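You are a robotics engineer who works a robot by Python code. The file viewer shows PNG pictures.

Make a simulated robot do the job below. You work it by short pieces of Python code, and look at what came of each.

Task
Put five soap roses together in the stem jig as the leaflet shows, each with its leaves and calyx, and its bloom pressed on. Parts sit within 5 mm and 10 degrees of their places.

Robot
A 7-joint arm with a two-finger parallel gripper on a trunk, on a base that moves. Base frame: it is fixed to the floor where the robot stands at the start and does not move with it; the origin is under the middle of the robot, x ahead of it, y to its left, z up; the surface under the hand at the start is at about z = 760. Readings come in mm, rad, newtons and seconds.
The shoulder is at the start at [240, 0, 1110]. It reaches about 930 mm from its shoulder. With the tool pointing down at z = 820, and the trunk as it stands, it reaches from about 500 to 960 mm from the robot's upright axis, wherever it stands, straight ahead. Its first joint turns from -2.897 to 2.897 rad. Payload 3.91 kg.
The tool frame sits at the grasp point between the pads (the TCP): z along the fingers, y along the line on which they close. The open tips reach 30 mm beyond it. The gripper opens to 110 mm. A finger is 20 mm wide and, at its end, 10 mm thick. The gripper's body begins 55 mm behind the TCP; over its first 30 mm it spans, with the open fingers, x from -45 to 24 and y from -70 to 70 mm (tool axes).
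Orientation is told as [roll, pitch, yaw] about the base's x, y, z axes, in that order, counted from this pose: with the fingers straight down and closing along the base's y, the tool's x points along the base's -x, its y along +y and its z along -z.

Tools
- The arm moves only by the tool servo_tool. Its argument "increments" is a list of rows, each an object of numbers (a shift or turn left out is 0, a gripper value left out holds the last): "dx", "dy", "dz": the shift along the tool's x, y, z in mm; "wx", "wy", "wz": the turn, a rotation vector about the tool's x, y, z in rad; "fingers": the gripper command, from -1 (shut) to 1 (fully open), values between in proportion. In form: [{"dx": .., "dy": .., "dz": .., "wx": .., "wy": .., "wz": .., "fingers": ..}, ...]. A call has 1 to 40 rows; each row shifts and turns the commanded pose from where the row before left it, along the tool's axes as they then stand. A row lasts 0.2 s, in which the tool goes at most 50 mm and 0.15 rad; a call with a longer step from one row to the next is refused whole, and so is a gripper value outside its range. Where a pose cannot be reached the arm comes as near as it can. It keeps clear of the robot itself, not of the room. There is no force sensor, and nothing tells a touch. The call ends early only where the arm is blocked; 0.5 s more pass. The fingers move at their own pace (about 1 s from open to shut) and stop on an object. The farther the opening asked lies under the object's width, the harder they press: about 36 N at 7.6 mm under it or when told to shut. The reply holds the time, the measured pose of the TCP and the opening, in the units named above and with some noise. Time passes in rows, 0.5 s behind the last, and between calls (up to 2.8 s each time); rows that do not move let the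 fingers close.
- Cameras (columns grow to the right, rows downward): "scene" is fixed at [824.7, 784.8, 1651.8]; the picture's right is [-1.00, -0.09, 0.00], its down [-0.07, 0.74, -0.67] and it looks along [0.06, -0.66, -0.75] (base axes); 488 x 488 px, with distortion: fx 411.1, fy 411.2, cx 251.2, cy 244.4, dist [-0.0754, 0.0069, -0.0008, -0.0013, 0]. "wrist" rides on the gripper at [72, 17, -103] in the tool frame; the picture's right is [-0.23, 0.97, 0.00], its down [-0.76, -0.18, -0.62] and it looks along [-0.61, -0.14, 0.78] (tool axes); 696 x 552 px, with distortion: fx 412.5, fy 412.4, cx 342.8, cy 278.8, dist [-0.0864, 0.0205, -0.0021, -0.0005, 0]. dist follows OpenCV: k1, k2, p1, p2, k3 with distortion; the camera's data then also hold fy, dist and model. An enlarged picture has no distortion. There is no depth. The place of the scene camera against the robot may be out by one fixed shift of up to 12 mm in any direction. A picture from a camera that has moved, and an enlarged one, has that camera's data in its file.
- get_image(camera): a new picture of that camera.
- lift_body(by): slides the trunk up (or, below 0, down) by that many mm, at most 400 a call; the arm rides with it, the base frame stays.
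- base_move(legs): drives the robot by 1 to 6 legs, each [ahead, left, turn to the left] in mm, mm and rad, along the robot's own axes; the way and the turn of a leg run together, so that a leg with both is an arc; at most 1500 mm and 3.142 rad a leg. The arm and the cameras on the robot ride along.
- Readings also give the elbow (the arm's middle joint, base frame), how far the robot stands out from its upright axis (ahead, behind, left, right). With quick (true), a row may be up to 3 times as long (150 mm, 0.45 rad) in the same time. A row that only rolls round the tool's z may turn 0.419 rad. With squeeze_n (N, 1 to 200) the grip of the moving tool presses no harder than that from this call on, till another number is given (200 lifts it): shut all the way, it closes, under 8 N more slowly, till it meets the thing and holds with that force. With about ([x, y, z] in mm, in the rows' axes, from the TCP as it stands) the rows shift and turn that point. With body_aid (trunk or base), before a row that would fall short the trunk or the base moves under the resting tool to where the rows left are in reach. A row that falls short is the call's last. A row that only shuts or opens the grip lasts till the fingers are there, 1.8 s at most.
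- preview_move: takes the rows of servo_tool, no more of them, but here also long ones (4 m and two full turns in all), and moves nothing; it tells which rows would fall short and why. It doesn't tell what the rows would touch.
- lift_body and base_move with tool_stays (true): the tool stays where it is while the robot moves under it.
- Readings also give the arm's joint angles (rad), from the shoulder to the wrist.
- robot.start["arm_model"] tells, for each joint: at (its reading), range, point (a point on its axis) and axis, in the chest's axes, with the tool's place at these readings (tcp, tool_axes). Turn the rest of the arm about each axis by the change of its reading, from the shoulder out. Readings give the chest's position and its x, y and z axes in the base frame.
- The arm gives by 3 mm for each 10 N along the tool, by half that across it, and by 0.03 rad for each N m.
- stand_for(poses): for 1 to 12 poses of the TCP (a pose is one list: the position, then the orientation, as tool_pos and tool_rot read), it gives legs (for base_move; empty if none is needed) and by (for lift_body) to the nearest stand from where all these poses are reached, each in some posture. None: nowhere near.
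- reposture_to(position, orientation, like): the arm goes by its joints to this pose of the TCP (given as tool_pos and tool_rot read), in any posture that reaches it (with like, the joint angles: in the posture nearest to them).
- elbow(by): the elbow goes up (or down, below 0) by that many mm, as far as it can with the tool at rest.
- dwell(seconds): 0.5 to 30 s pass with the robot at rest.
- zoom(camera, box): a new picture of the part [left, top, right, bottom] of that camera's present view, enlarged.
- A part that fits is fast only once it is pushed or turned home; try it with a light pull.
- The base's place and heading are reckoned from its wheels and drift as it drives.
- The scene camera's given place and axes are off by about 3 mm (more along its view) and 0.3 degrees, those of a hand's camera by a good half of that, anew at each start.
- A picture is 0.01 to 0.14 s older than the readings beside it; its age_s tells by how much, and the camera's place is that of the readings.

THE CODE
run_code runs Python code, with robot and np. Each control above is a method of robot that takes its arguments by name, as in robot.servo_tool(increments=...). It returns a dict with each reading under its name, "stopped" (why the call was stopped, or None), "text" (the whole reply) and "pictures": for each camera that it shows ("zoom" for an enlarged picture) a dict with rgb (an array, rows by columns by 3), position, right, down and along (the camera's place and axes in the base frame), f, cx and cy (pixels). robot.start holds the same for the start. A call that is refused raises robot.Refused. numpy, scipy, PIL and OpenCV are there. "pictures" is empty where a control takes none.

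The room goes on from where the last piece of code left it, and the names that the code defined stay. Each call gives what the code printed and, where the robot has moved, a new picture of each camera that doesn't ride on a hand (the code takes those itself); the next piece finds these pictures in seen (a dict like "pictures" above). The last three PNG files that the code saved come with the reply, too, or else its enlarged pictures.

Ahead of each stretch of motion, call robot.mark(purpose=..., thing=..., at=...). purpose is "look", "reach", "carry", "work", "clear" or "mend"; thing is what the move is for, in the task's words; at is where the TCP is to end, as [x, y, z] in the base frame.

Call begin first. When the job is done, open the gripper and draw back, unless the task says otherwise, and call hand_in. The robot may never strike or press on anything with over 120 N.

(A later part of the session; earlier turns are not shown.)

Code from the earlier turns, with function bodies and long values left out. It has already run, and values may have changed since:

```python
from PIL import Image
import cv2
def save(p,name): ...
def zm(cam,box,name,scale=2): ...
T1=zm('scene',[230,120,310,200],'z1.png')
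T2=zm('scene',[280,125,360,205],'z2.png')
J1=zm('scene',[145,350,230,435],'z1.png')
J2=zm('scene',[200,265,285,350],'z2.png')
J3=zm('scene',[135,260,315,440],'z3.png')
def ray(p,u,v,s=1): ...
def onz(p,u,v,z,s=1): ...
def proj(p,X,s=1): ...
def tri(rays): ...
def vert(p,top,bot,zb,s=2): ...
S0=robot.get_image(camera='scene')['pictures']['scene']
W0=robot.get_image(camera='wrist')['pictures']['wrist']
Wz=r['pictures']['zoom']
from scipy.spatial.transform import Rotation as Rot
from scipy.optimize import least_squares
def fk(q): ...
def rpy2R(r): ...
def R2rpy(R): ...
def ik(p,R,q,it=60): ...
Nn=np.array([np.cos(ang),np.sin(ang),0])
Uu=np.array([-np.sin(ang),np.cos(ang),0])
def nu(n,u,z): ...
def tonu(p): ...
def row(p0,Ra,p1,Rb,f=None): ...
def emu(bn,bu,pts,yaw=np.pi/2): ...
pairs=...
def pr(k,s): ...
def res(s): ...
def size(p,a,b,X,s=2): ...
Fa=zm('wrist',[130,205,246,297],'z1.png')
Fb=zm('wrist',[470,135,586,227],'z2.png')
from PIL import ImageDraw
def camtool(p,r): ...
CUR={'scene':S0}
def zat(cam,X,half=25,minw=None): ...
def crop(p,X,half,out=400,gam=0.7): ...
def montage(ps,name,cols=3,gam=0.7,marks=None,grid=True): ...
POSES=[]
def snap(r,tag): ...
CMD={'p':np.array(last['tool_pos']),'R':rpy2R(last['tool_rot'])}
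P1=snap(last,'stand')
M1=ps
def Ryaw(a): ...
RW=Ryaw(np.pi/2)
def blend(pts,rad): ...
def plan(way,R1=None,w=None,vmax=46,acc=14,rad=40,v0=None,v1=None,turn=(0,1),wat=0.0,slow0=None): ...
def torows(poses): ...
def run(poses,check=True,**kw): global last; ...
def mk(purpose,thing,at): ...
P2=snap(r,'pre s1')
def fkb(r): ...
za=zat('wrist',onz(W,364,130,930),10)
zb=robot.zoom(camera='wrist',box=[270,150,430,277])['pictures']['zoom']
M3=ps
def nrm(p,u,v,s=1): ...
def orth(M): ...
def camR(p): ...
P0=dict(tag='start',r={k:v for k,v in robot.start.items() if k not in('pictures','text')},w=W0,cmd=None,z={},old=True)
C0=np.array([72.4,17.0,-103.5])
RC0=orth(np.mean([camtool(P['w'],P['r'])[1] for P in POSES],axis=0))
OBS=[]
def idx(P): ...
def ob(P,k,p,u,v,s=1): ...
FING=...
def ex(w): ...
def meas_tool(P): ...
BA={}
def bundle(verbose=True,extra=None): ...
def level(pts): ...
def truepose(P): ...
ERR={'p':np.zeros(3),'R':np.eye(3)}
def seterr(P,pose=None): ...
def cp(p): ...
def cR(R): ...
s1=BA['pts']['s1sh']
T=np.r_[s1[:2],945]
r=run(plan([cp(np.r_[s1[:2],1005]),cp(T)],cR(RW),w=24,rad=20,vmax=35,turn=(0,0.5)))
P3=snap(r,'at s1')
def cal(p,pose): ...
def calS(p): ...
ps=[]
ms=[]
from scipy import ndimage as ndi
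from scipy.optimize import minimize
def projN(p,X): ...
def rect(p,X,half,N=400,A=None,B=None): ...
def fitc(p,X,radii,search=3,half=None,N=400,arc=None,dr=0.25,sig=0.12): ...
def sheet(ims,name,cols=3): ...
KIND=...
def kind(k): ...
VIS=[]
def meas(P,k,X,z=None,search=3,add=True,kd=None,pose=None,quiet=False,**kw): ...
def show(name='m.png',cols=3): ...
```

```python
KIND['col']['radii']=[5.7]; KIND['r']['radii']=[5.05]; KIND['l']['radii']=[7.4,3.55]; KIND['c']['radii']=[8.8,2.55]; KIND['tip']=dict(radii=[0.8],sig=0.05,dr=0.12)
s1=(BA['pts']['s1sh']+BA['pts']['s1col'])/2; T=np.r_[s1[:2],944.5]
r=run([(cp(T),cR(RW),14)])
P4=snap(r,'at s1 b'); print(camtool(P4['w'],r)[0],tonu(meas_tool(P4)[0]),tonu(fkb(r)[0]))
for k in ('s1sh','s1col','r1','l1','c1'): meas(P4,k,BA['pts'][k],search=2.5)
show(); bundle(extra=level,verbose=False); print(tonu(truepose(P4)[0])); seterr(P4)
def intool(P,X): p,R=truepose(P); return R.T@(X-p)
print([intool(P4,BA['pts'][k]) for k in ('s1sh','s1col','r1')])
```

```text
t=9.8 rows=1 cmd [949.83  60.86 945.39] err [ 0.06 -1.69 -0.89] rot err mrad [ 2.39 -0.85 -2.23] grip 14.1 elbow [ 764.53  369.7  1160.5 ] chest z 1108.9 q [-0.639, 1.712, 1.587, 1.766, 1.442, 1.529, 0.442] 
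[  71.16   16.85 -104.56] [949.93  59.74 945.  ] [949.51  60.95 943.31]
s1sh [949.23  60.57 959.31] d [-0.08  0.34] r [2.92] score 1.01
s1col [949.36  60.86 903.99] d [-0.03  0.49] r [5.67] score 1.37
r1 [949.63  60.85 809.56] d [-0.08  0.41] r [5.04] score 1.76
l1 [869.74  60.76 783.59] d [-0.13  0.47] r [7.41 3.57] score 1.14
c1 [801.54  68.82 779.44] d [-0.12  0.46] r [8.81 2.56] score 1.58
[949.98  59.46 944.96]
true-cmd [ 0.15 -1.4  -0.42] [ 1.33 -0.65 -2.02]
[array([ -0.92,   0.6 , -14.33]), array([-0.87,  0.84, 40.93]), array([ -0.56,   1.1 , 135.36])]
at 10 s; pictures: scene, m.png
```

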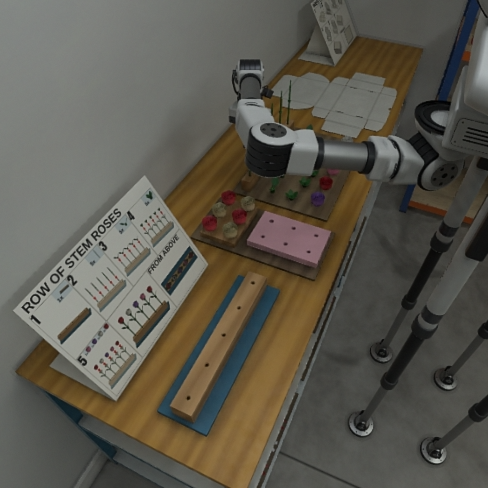

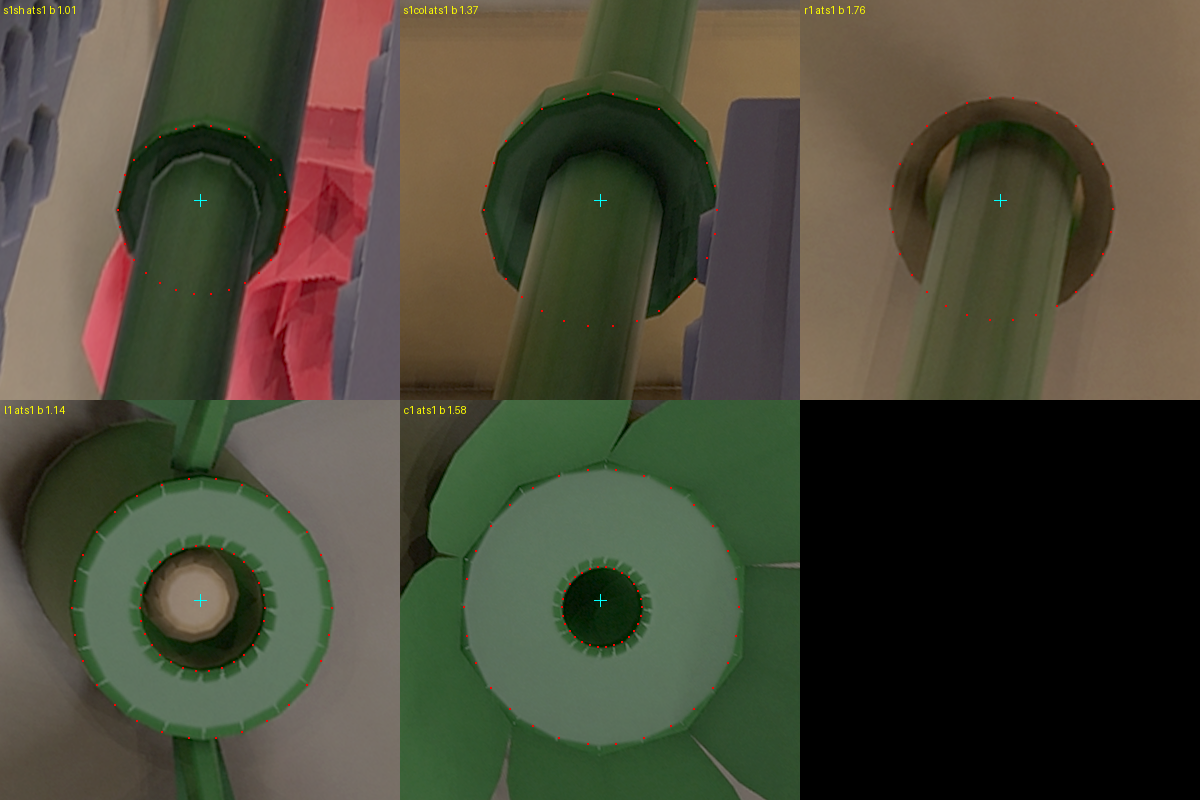

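```python
r=run([(CMD['p'],CMD['R'],0)],check=False)
P5=snap(r,'hold s1'); save(P5['w'],'w.png'); print(tonu(meas_tool(P5)[0]))
for k in ('r1','l1','c1'): meas(P5,k,BA['pts'][k],search=2.5,quiet=True)
J1c,J2c,J3c=calS(J1),calS(J2),calS(J3)
print(tonu(onz(calS(T1),55,880,769.5,2)),vert(calS(T1),(244,763),(245,879),769.5)[1][2])
for zb_ in (766,770): print([tonu(v) for v in vert(J1c,(535,752),(560,835),zb_)])
for z in (810,814):
    print(z,[tonu(onz(J3c,*q,z,2)) for q in [(291,737),(392,557),(483,397),(565,252),(638,121)]])
print('leaflet',[tonu(onz(calS(S0),*q,760)) for q in [(116,401),(207,268)]])
for i,(pic,q) in enumerate([(J1,(497,540)),(J1,(708,165)),(J2,(272,799)),(J2,(447,485)),(J2,(606,203))]):
    meas(None,f'j{i+1}',onz(calS(pic),*q,812,2),pic,search=1.5,sig=0.25)
show(cols=4)
```

```text
t=10.4 rows=1 cmd [949.83  60.86 945.39] err [-0.04 -1.72 -0.79] rot err mrad [ 2.39  1.15 -2.22] grip 5.0 elbow [ 764.53  369.7  1160.5 ] chest z 1109.0 q [-0.637, 1.712, 1.587, 1.766, 1.44, 1.529, 0.443] 
[949.84  59.74 945.08]
[980.59 112.65 769.5 ] 809.0693427969117
[array([739.24, 796.08, 766.  ]), array([739.13, 795.95, 809.57])]
[array([738.21, 797.03, 770.  ]), array([738.09, 796.91, 813.37])]
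810 [array([764.96, 765.76, 810.  ]), array([765.13, 685.24, 810.  ]), array([764.83, 605.06, 810.  ]), array([764.71, 524.43, 810.  ]), array([765.06, 444.15, 810.  ])]
814 [array([763.74, 766.92, 814.  ]), array([763.91, 686.78, 814.  ]), array([763.61, 606.99, 814.  ]), array([763.49, 526.75, 814.  ]), array([763.84, 446.85, 814.  ])]
leaflet [array([917.54, 825.08, 760.  ]), array([914.71, 416.68, 760.  ])]
j1 [763.98 766.59 812.  ] d [ 0.06 -0.01] r [5.35] score 0.96
j2 [764.05 686.27 812.  ] d [0.08 0.  ] r [5.35] score 0.96
j3 [764.18 605.96 812.  ] d [ 0.15 -0.1 ] r [5.34] score 0.92
j4 [764.25 525.57 812.  ] d [-0.13  0.09] r [5.33] score 0.90
j5 [764.34 445.17 812.  ] d [-0.04 -0.15] r [5.29] score 0.91
at 10 s; pictures: scene, w.png, m.png
```

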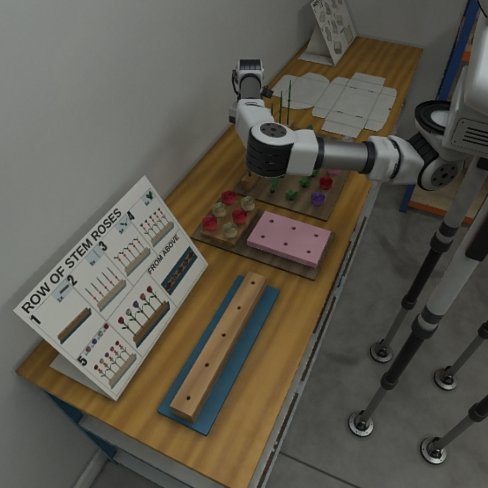

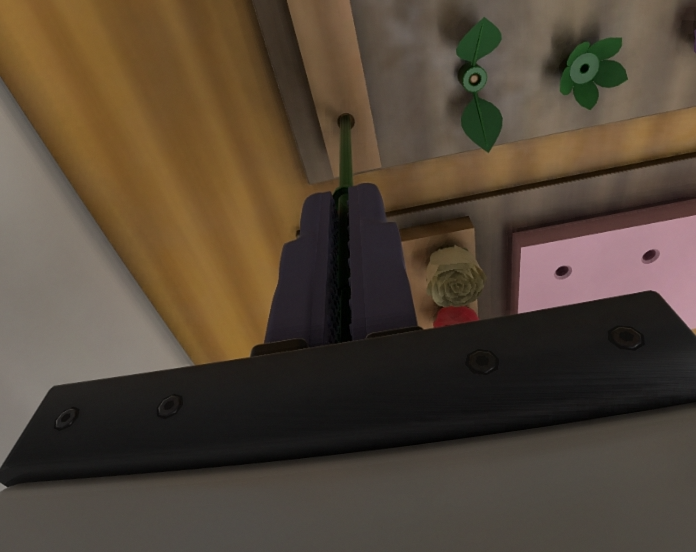

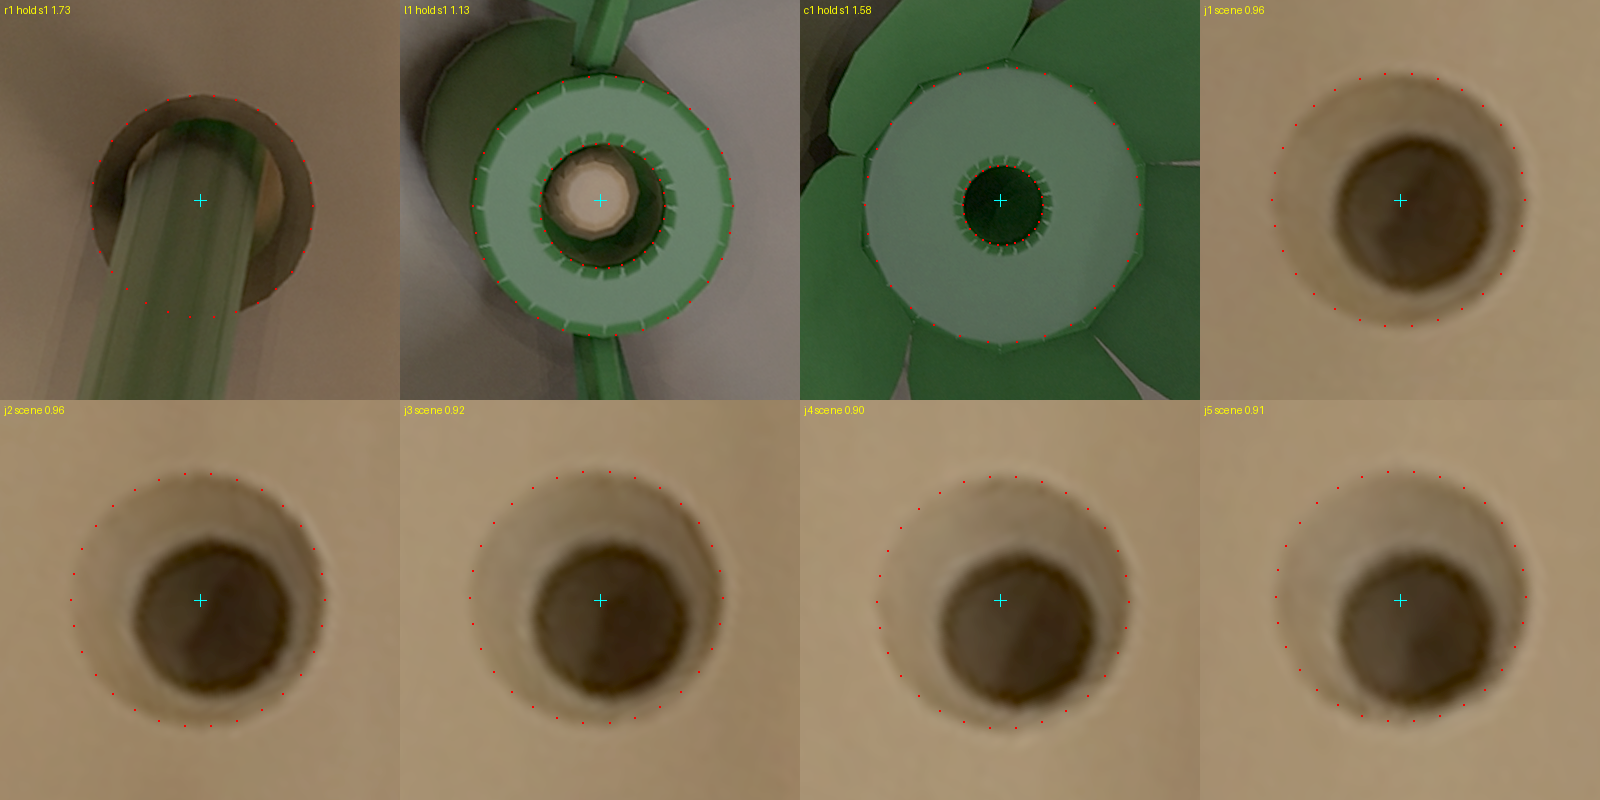

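```python
KIND['j']=dict(radii=[5.35],dr=0.2)
JG={i+1:nu(763.6,767.1-80.05*i,814) for i in range(5)}
ERR['p']=np.zeros(3); ERR['R']=np.eye(3)
T=np.r_[JG[1][:2],1000]-Uu*0.9; mk('carry','first stem',T)
p=CMD['p']
r=run(plan([np.r_[p[:2],1040],np.r_[T[:2],1040],T],RW,w=0,rad=40,slow0=(40,18),turn=(0.1,0.8),acc=12))
P6=snap(r,'over j1'); save(P6['w'],'w.png'); print(tonu(meas_tool(P6)[0]))
def big(p,name,gam=0.7,s=2): Image.fromarray((255*(p['rgb']/255.)**gam).astype(np.uint8)).resize((p['rgb'].shape[1]*s,p['rgb'].shape[0]*s),Image.LANCZOS).save(name)
z=zat('wrist',JG[1]); P6['z']['j1']=z; big(z,'z1.png')
zs=zat('scene',JG[1]+[9.5,5.8,13+10],minw=60); big(zs,'z2.png')
```

```text
t=15.2 rows=22 cmd [ 763.6  766.2 1000. ] err [ 2.03 -0.56  0.2 ] rot err mrad [-1.  -0.   5.5] grip 5.0 elbow [ 484.03  541.78 1154.9 ] chest z 1109.4 q [-1.585, 1.682, 1.475, 1.007, 1.527, 1.714, 2.138] 
[ 765.95  765.68 1000.73]
at 15 s; pictures: scene, w.png, z1.png, z2.png
```

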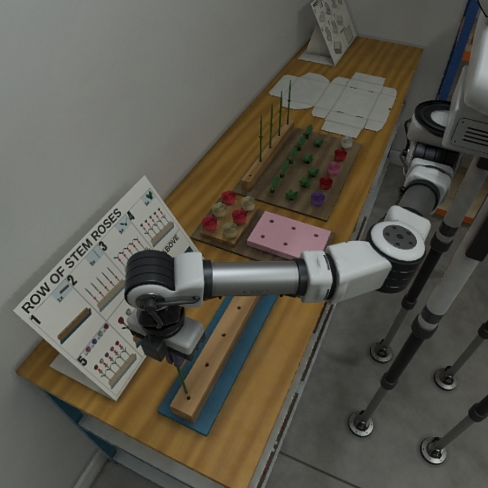

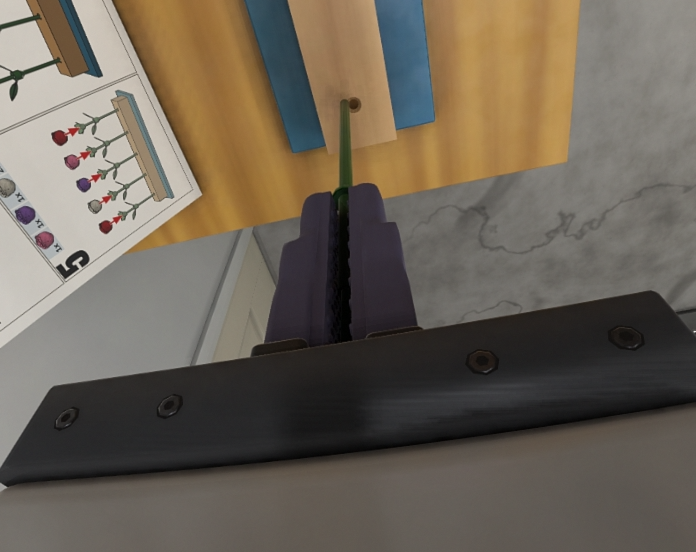

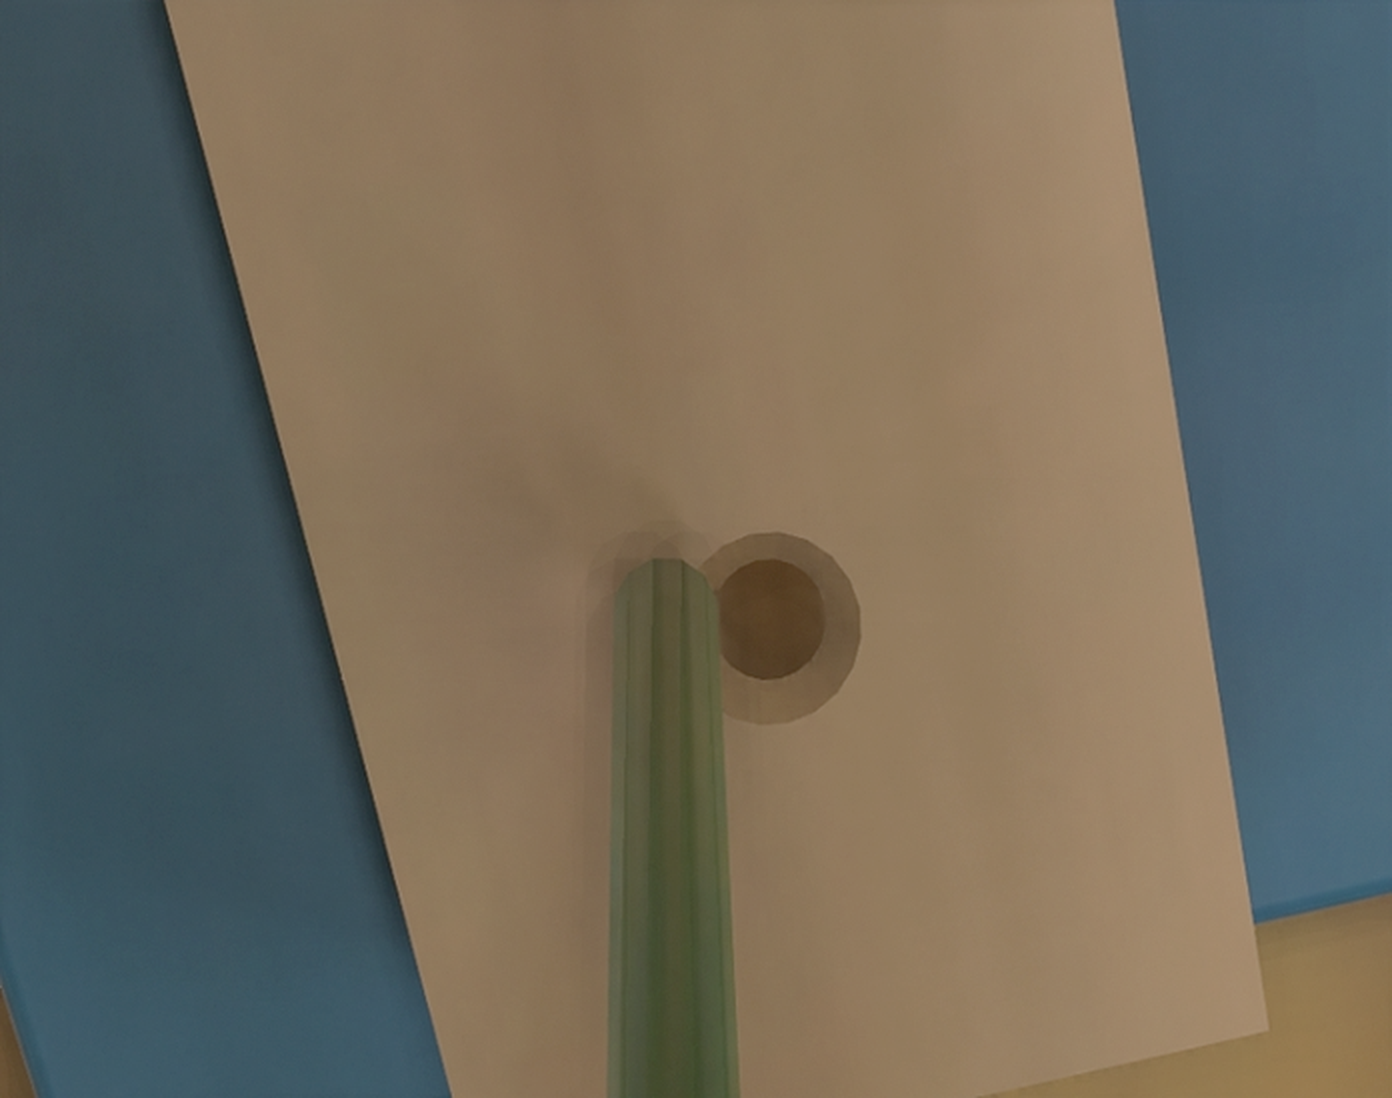

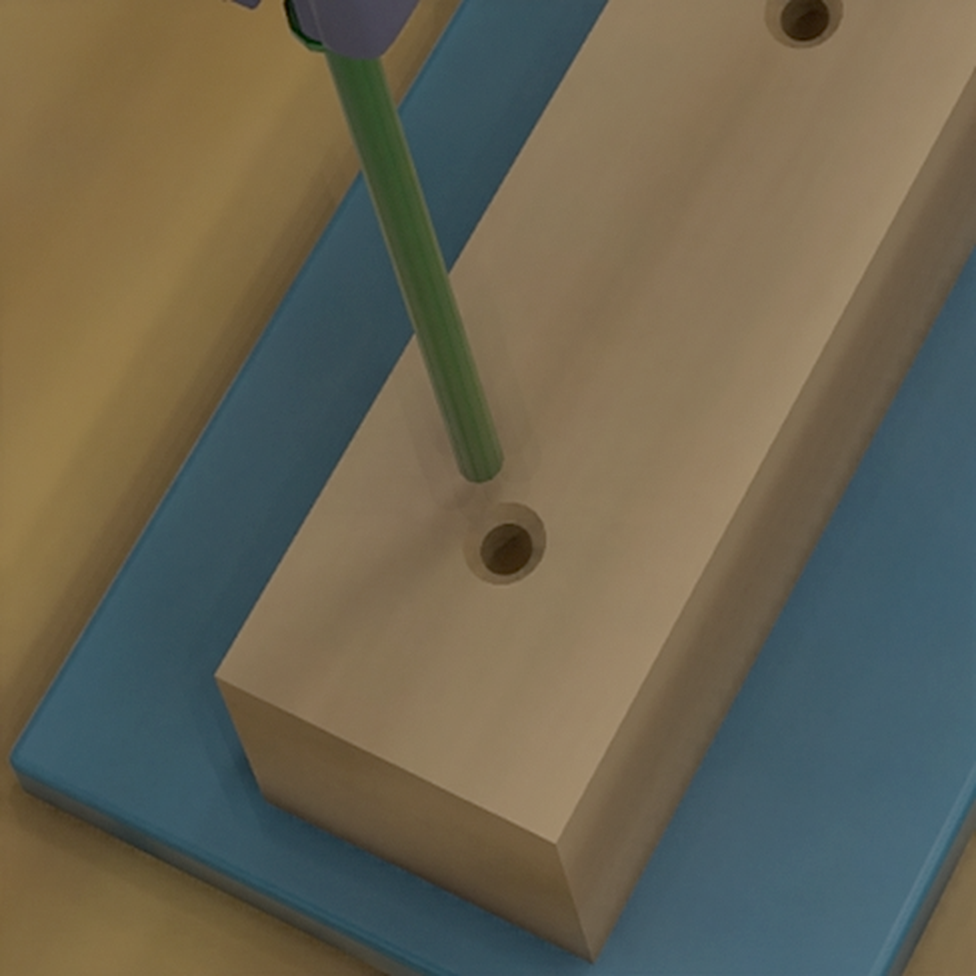

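```python
meas(P6,'j1',JG[1],P6['z']['j1'],search=5,arc=(-130,70))
ob(P6,'jigC',P6['z']['j1'],1269,1030,2); ob(None,'jigC',zs,556,842,2)
ob(P6,'foot6',P6['z']['j1'],666.5,613,2); ob(None,'foot6',zs,480,461,2)
def level(pts):
    out=[]
    for g in (['c1','c2','c3','c4','c5'],['l1','l2','l3','l4','l5'],['r1','r2','r3','r4','r5','rackA','rackB'],['j1','j2','j3','j4','j5','jigC']):
        z=[pts[k][2] for k in g if k in pts]
        if len(z)>1: out+=list((np.array(z)-np.mean(z))/0.15)
    return out
bundle(extra=level)
for k in ('j1','jigC','foot6','r1','s1tip','s1sh','s1col'): print(k,tonu(BA['pts'][k]))
print(intool(P6,BA['pts']['foot6'])); seterr(P6)
zh=BA['pts']['j1'][2]
for i in range(5):
    o=[o for o in OBS if o[0]=='S' and o[1]==f'j{i+1}'][0]; c,R=BA['cams']['S']; d=R@np.r_[o[2],1]; JG[i+1]=c+d*(zh-c[2])/d[2]; print(tonu(JG[i+1]))
meas(P6,'foot',BA['pts']['foot6'],P6['z']['j1'],search=1,add=False,kd=dict(radii=[2.9],arc=(180,360)))
show()
Lw=robot.zoom(camera='wrist',box=[0,80,210,260])['pictures']['zoom']; big(Lw,'z1.png',1.0)
```

```text
j1 [760.65 771.61 814.  ] d [-2.95  4.51] r [5.38] score 2.06
cam [  73.52   15.95 -103.24] [-0.34  1.03  0.52] scene [-10.14  -5.1  -12.78  -3.12  -0.86   0.1 ] drift [-4.14 -1.73  3.3 ] finger [-0.28  0.13 -0.03] cost 21.24106782527729 103
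start [-0.03 -0.02  0.08] [0.27 0.02 0.07]
stand [-0.08 -0.2  -0.22] [ 0.02  0.03 -0.34]
pre s1 [0.06 0.27 0.08] [-0.    0.23  0.42]
at s1 [-0.15  0.41  0.18] [ 0.24  0.08 -0.22]
at s1 b [-0.   -0.22 -0.05] [-0.09 -0.08  0.03]
hold s1 [ 0.05 -0.19 -0.12] [-0.08 -0.07  0.11]
over j1 [ 0.17 -0.02  0.08] [-0.   -0.04  0.02]
worst [('S', 'l3', [1.0, 1.5]), ('S', 'c3t1', [-1.4, -1.5]), (1, 'l4', [0.3, 1.5]), ('S', 'r5', [-1.1, -0.7])] fing [ 0.04  0.28 -0.39  0.44 -0.21 -0.6  -0.21  0.66  0.31 -0.12  0.02 -0.85  0.46  0.1 ]
j1 [760.61 769.71 820.83]
jigC [735.82 799.24 820.79]
foot6 [765.62 764.83 831.13]
r1 [949.64  60.67 809.36]
s1tip [949.17  60.74 980.14]
s1sh [949.26  60.48 959.17]
s1col [949.34  60.63 903.86]
[  0.31   0.29 169.68]
true-cmd [ 2.52 -0.54  0.81] [-3.03  1.24  4.51]
[760.65 769.65 820.83]
[760.76 690.15 820.83]
[760.94 610.67 820.83]
[761.06 531.11 820.83]
[761.2  451.55 820.83]
foot [765.72 764.7  831.13] d [ 0.09 -0.13] r [2.83] score 0.98
at 15 s; pictures: m.png, z1.png
```

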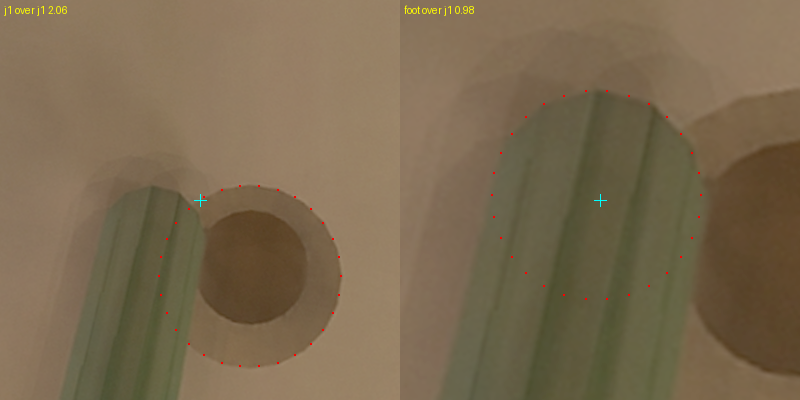

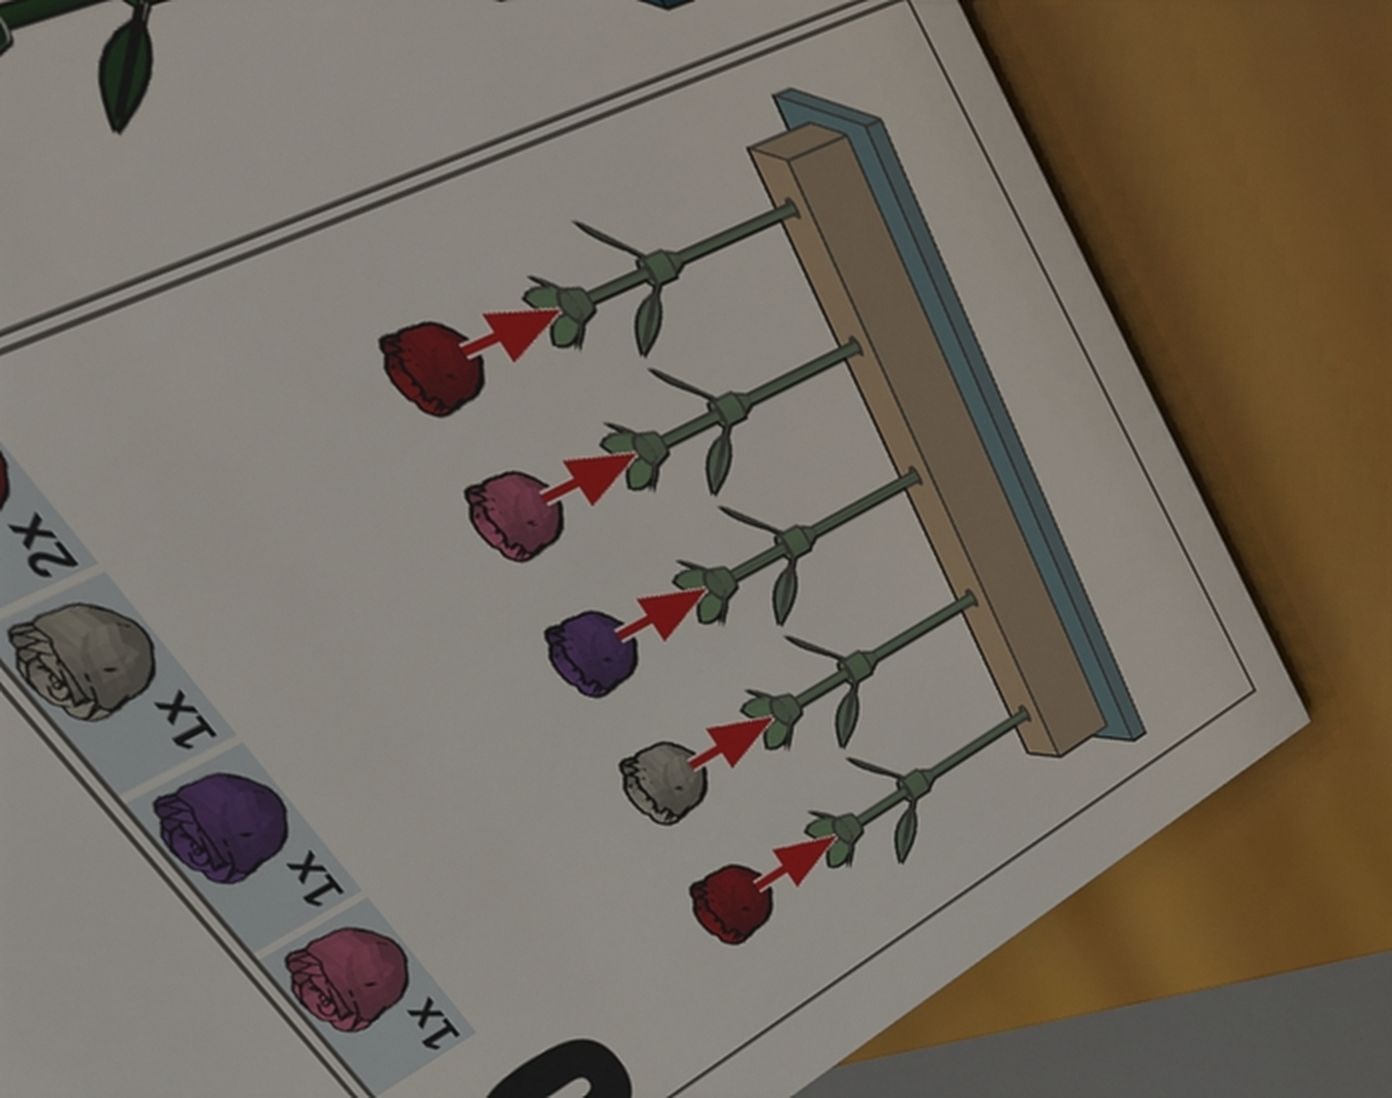

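```python
JG[1]=BA['pts']['j1']; FOOT=intool(P6,BA['pts']['foot6'])
d=JG[1]+[0,0,4]-BA['pts']['foot6']
T=CMD['p']+d-0.4*ERR['p']*[1,1,0]*0; mk('carry','first stem',T)
r=run(plan([T],w=0,acc=8))
P7=snap(r,'over j1 b'); p,R=meas_tool(P7); print(tonu(p),'foot',tonu(p+R@FOOT))
z=zat('wrist',JG[1]); P7['z']['j1']=z
meas(P7,'j1',JG[1],z,search=2.5,arc=(150,390)); meas(P7,'foot',p+R@FOOT,z,search=1,add=False,kd=dict(radii=[2.85],arc=(180,360)))
zs=calS(zat('scene',JG[1]+[10,5,13],minw=60)); VIS.append(Image.fromarray((255*(crop(zs,JG[1],14)['rgb']/255.)**0.65).astype(np.uint8)))
show()
```

```text
t=15.9 rows=2 cmd [758.59 771.08 993.69] err [ 1.95 -1.18  0.71] rot err mrad [-3.   -0.01  5.5 ] grip 5.0 elbow [ 480.31  545.14 1152.3 ] chest z 1109.4 q [-1.592, 1.674, 1.48, 0.997, 1.532, 1.705, 2.154] 
[760.56 769.64 994.83] foot [760.17 768.8  825.15]
j1 [760.22 768.79 820.83] d [-0.4  -0.92] r [5.28] score 1.83
foot [760.26 768.74 825.15] d [ 0.09 -0.07] r [2.88] score 0.89
at 16 s; pictures: scene, m.png
```

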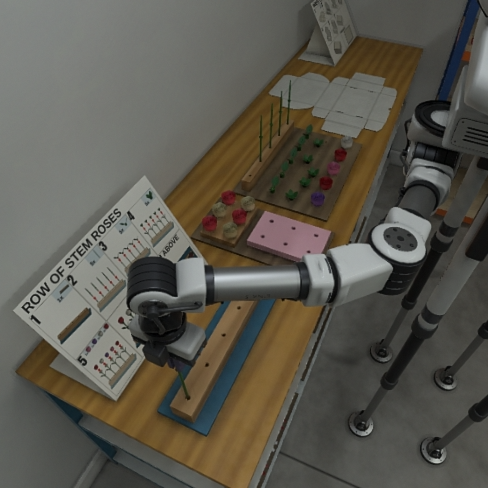

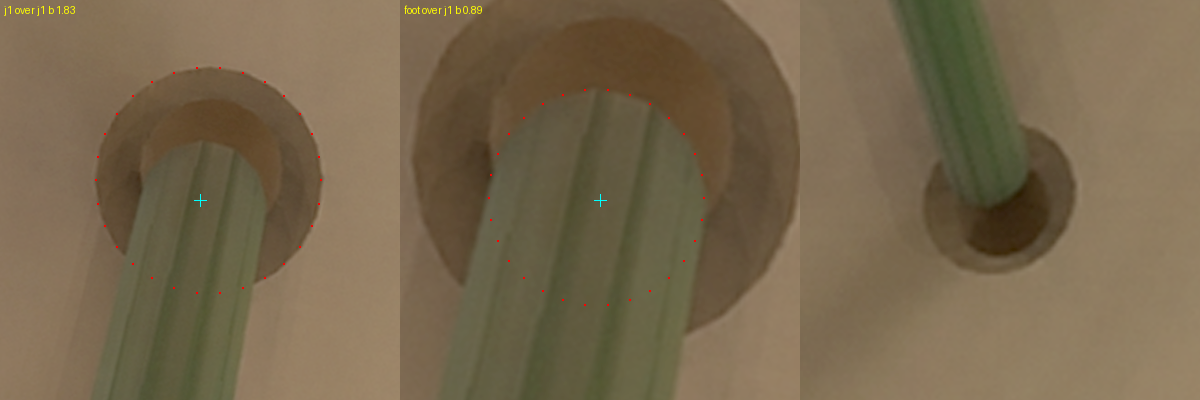

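```python
T=CMD['p']-[0,0,40]; mk('work','first stem',T)
r=run(plan([T],w=0,vmax=14,acc=6,v0=5,v1=4))
P8=snap(r,'in j1'); p,R=meas_tool(P8); print(tonu(p),'foot',tonu(p+R@FOOT))
z=zat('wrist',JG[1]); P8['z']['j1']=z
meas(P8,'j1',JG[1],z,search=2.5,arc=(150,390))
zs=calS(zat('scene',JG[1]+[10,5,13+40],minw=70)); big(zs,'z1.png'); save(P8['w'],'w.png')
show()
```

```text
t=17.2 rows=4 cmd [758.59 771.08 953.69] err [ 1.69 -1.06 -0.99] rot err mrad [-1.  -3.   1.5] grip 5.0 elbow [ 476.92  546.07 1130.  ] chest z 1109.4 q [-1.613, 1.618, 1.508, 1.037, 1.559, 1.646, 2.14] 
[759.08 769.96 953.13] foot [759.44 769.37 783.44]
j1 [760.01 768.22 820.83] d [-0.6  -1.49] r [5.25] score 1.88
at 17 s; pictures: scene, z1.png, w.png, m.png
```

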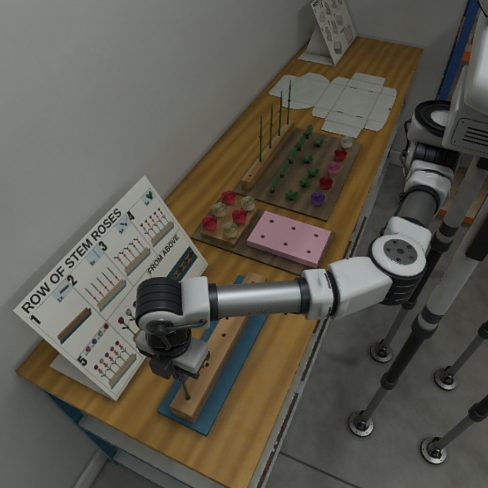

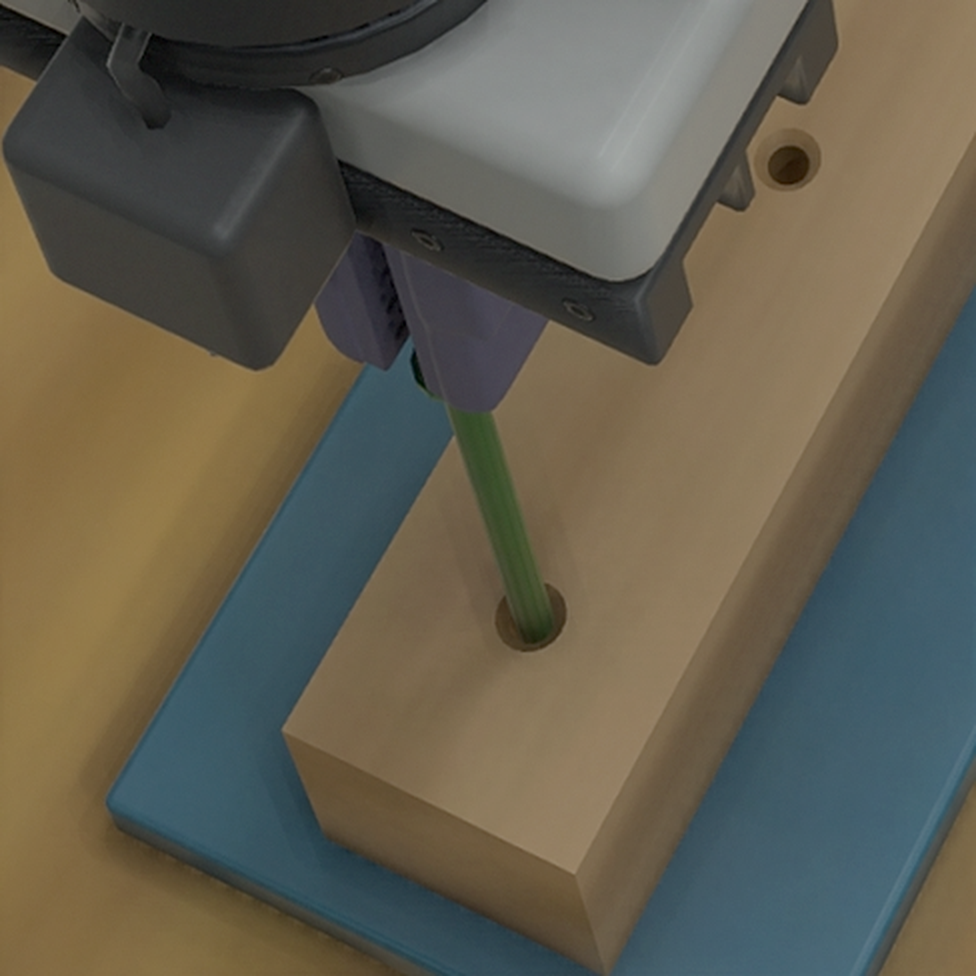

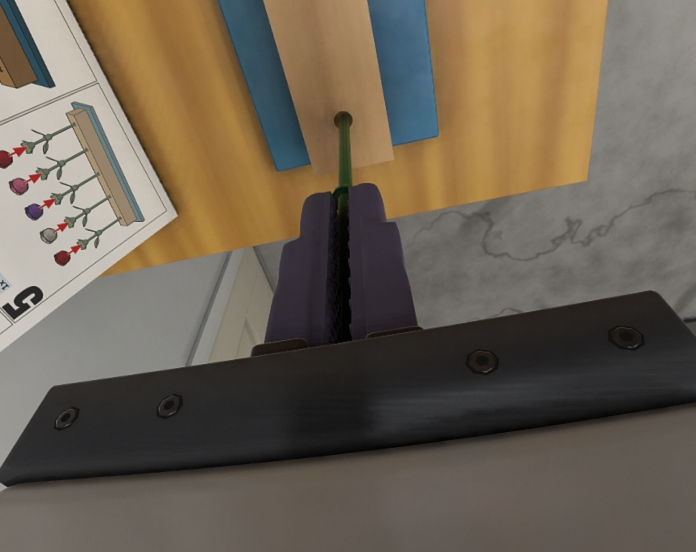

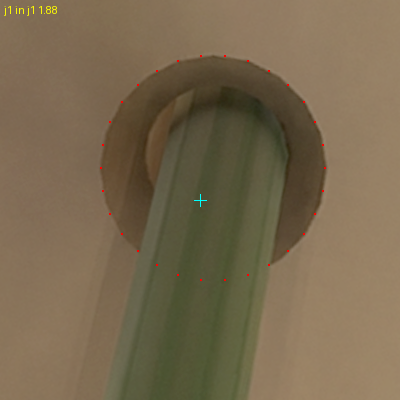

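```python
def grab(): return robot.zoom(camera='wrist',box=[285,150,401,242])['pictures']['zoom']
g0=grab()
T=CMD['p']-[0,0,8]; mk('work','first stem',T)
r=run(plan([T],w=0,vmax=4,acc=4,v0=4,v1=3))
P9=snap(r,'in j1 b'); p,R=meas_tool(P9); print(tonu(p),'foot',tonu(p+R@FOOT),tonu(fkb(r)[0]),tonu(fkb(P8['r'])[0]))
g1=grab(); montage([g0,g1],'m.png',cols=2,gam=0.6)
```

```text
t=18.2 rows=3 cmd [758.59 771.08 945.69] err [ 0.1  -0.13  2.01] rot err mrad [-2.99 -4.01  3.51] grip 5.0 elbow [ 476.87  546.8  1127.3 ] chest z 1110.2 q [-1.609, 1.611, 1.513, 1.028, 1.562, 1.639, 2.147] 
[758.9  770.76 947.95] foot [759.36 769.78 778.27] [757.91 770.15 947.6 ] [757.61 770.21 952.03]
at 18 s; pictures: scene, m.png
```

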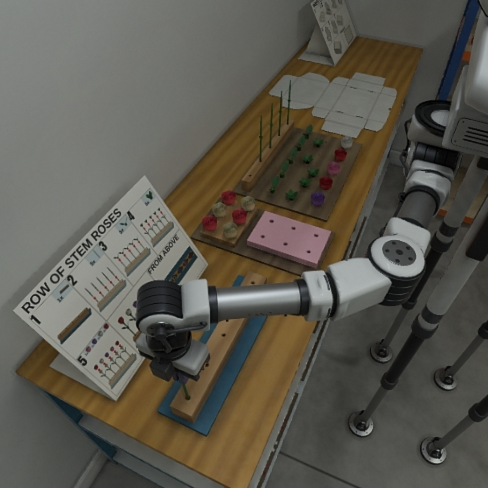

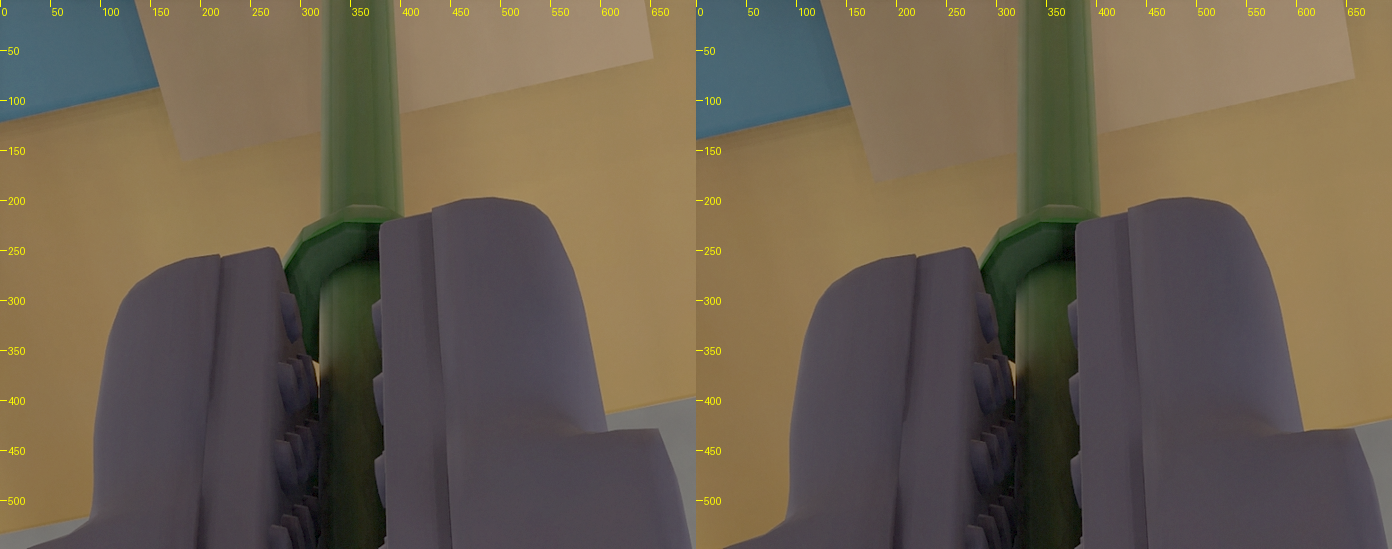

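```python
T=CMD['p']-[0,0,4]
r=run(plan([T],w=0,vmax=4,acc=4,v0=4,v1=3))
P10=snap(r,'in j1 c'); p,R=meas_tool(P10); print(tonu(p),'foot',tonu(p+R@FOOT),tonu(fkb(r)[0]))
g2=grab(); montage([g1,g2],'m.png',cols=2,gam=0.6)
```

```text
t=18.8 rows=2 cmd [758.59 771.08 941.69] err [ 0.42 -0.44  6.01] rot err mrad [-0.99 -3.    3.5 ] grip 5.0 elbow [ 476.48  547.93 1127.1 ] chest z 1110.3 q [-1.607, 1.609, 1.515, 1.028, 1.564, 1.639, 2.145] 
[759.14 770.42 948.37] foot [759.3  769.87 778.69] [758.18 769.49 946.24]
at 19 s; pictures: scene, m.png
```

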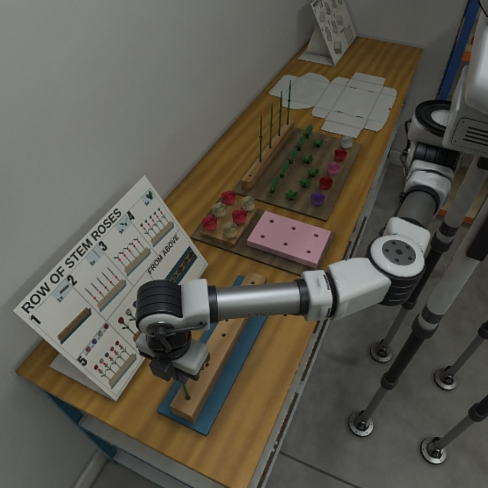

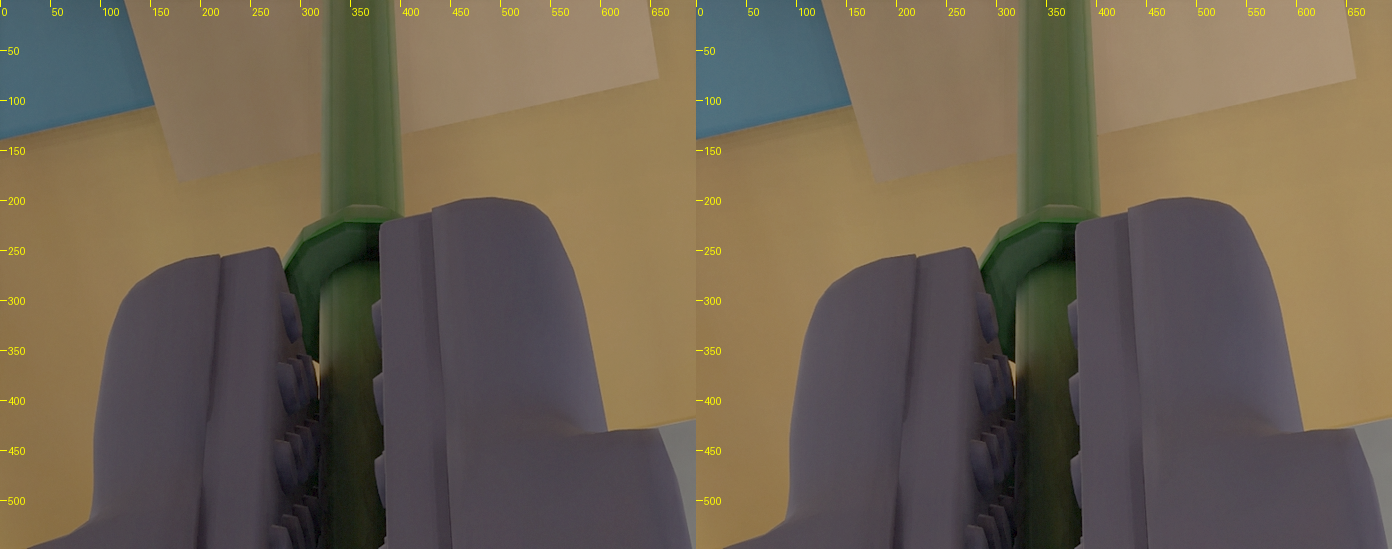

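```python
T=np.r_[CMD['p'][:2],950.3]
r=run(plan([T],w=0,vmax=5,acc=4,v0=4,v1=3))
P11=snap(r,'pull j1'); p,R=meas_tool(P11); print(tonu(p),'foot',tonu(p+R@FOOT),tonu(fkb(r)[0]))
g3=grab(); montage([g2,g3],'m.png',cols=2,gam=0.6)
def shift(a,b,box):
    x0,y0,x1,y1=box; A=cv2.cvtColor(a['rgb'],cv2.COLOR_RGB2GRAY).astype(np.float32)[y0:y1,x0:x1]; B=cv2.cvtColor(b['rgb'],cv2.COLOR_RGB2GRAY).astype(np.float32)[y0:y1,x0:x1]
    M=np.eye(2,3,dtype=np.float32); cv2.findTransformECC(A,B,M,cv2.MOTION_TRANSLATION,(3,100,1e-6),None,9); return M[:,2]
print(shift(g1,g2,(60,90,260,220)),shift(g2,g3,(60,90,260,220)))
```

```text
t=19.7 rows=2 cmd [758.59 771.08 950.3 ] err [ 2.07 -0.92 -0.9 ] rot err mrad [-0.   2.   2.5] grip 5.0 elbow [ 476.15  544.32 1130.3 ] chest z 1109.9 q [-1.607, 1.616, 1.515, 1.033, 1.562, 1.642, 2.14] 
[760.16 770.47 949.39] foot [759.45 770.19 779.7 ] [759.39 769.2  949.1 ]
[ 0.92 -0.63] [ 2.88 -4.85]
at 20 s; pictures: scene, m.png
```

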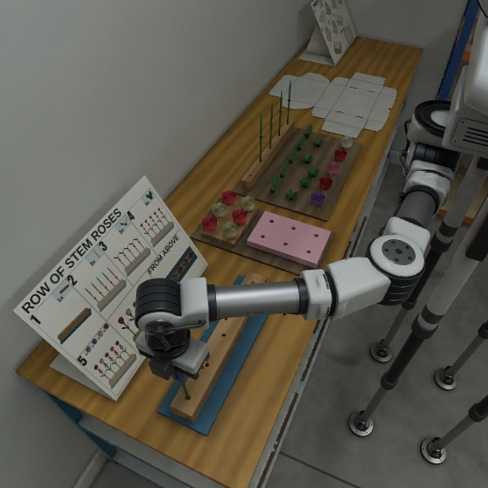

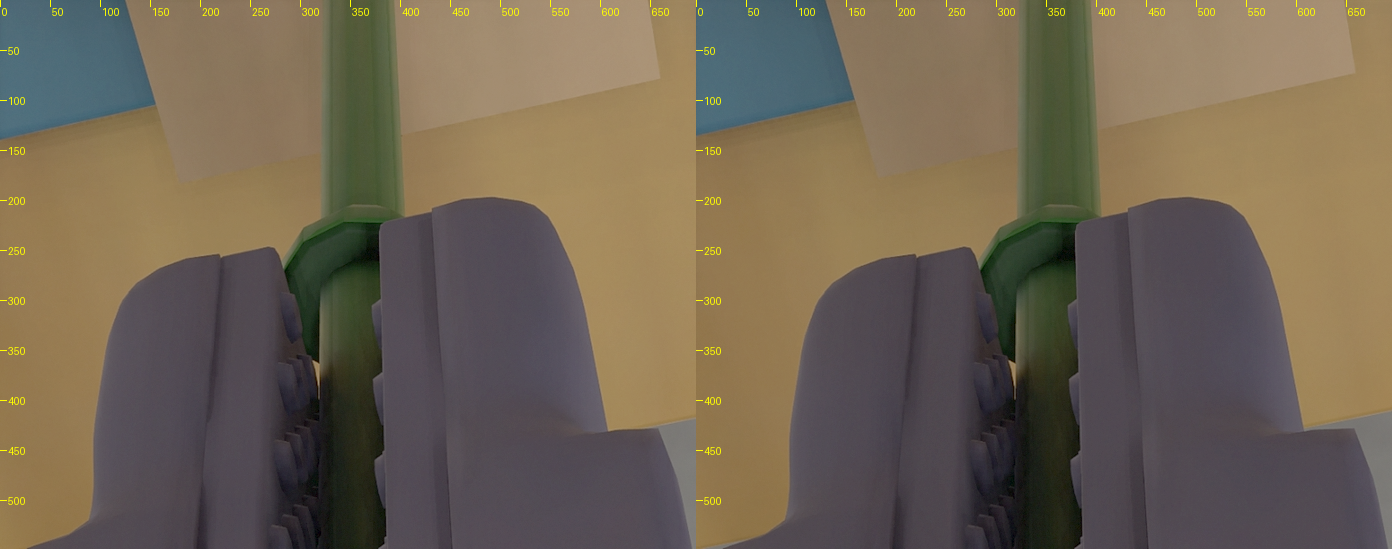

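```python
T=np.r_[CMD['p'][:2],946.5]; mk('work','first stem',T)
r=run([(T,CMD['R'],0)],check=False)
mk('clear','first stem',T)
r=run([(T,CMD['R'],26)],check=False)
P12=snap(r,'rel j1'); save(P12['w'],'w.png'); print(tonu(meas_tool(P12)[0]))
HC,HS,HT=86.8,142.1,163.1   # collar, shoulder, tip over the jig's top
j=meas(P12,'j1',JG[1],search=2.5,arc=(150,390))
a=meas(P12,'a1col',JG[1]+[0,0,HC],search=3.5,add=False); b=meas(P12,'a1sh',JG[1]+[0,0,HS],search=4,add=False)
print('lean',tonu(a-j),tonu(b-j)); show()
```

```text
t=20.2 rows=1 cmd [758.59 771.08 946.5 ] err [ 1.43 -0.3   1.  ] rot err mrad [-5.    0.99  3.5 ] grip 5.0 elbow [ 478.97  546.26 1127.  ] chest z 1110.1 q [-1.599, 1.613, 1.517, 1.016, 1.56, 1.644, 2.149] 
t=21.0 rows=1 cmd [758.59 771.08 946.5 ] err [ 2.67 -0.82 -0.5 ] rot err mrad [-5.    0.99  3.5 ] grip 25.7 elbow [ 481.12  546.48 1127.4 ] chest z 1110.0 q [-1.6, 1.611, 1.517, 1.019, 1.562, 1.641, 2.149] 
[761.09 770.52 945.75]
j1 [760.38 768.14 820.83] d [-0.23 -1.58] r [5.26] score 1.84
a1col [761.02 769.36 907.63] d [ 0.4  -0.36] r [5.65] score 1.78
a1sh [760.99 769.12 962.93] d [ 0.38 -0.59] r [2.89] score 1.79
lean [ 0.64  1.22 86.8 ] [  0.61   0.98 142.1 ]
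at 21 s; pictures: scene, w.png, m.png
```

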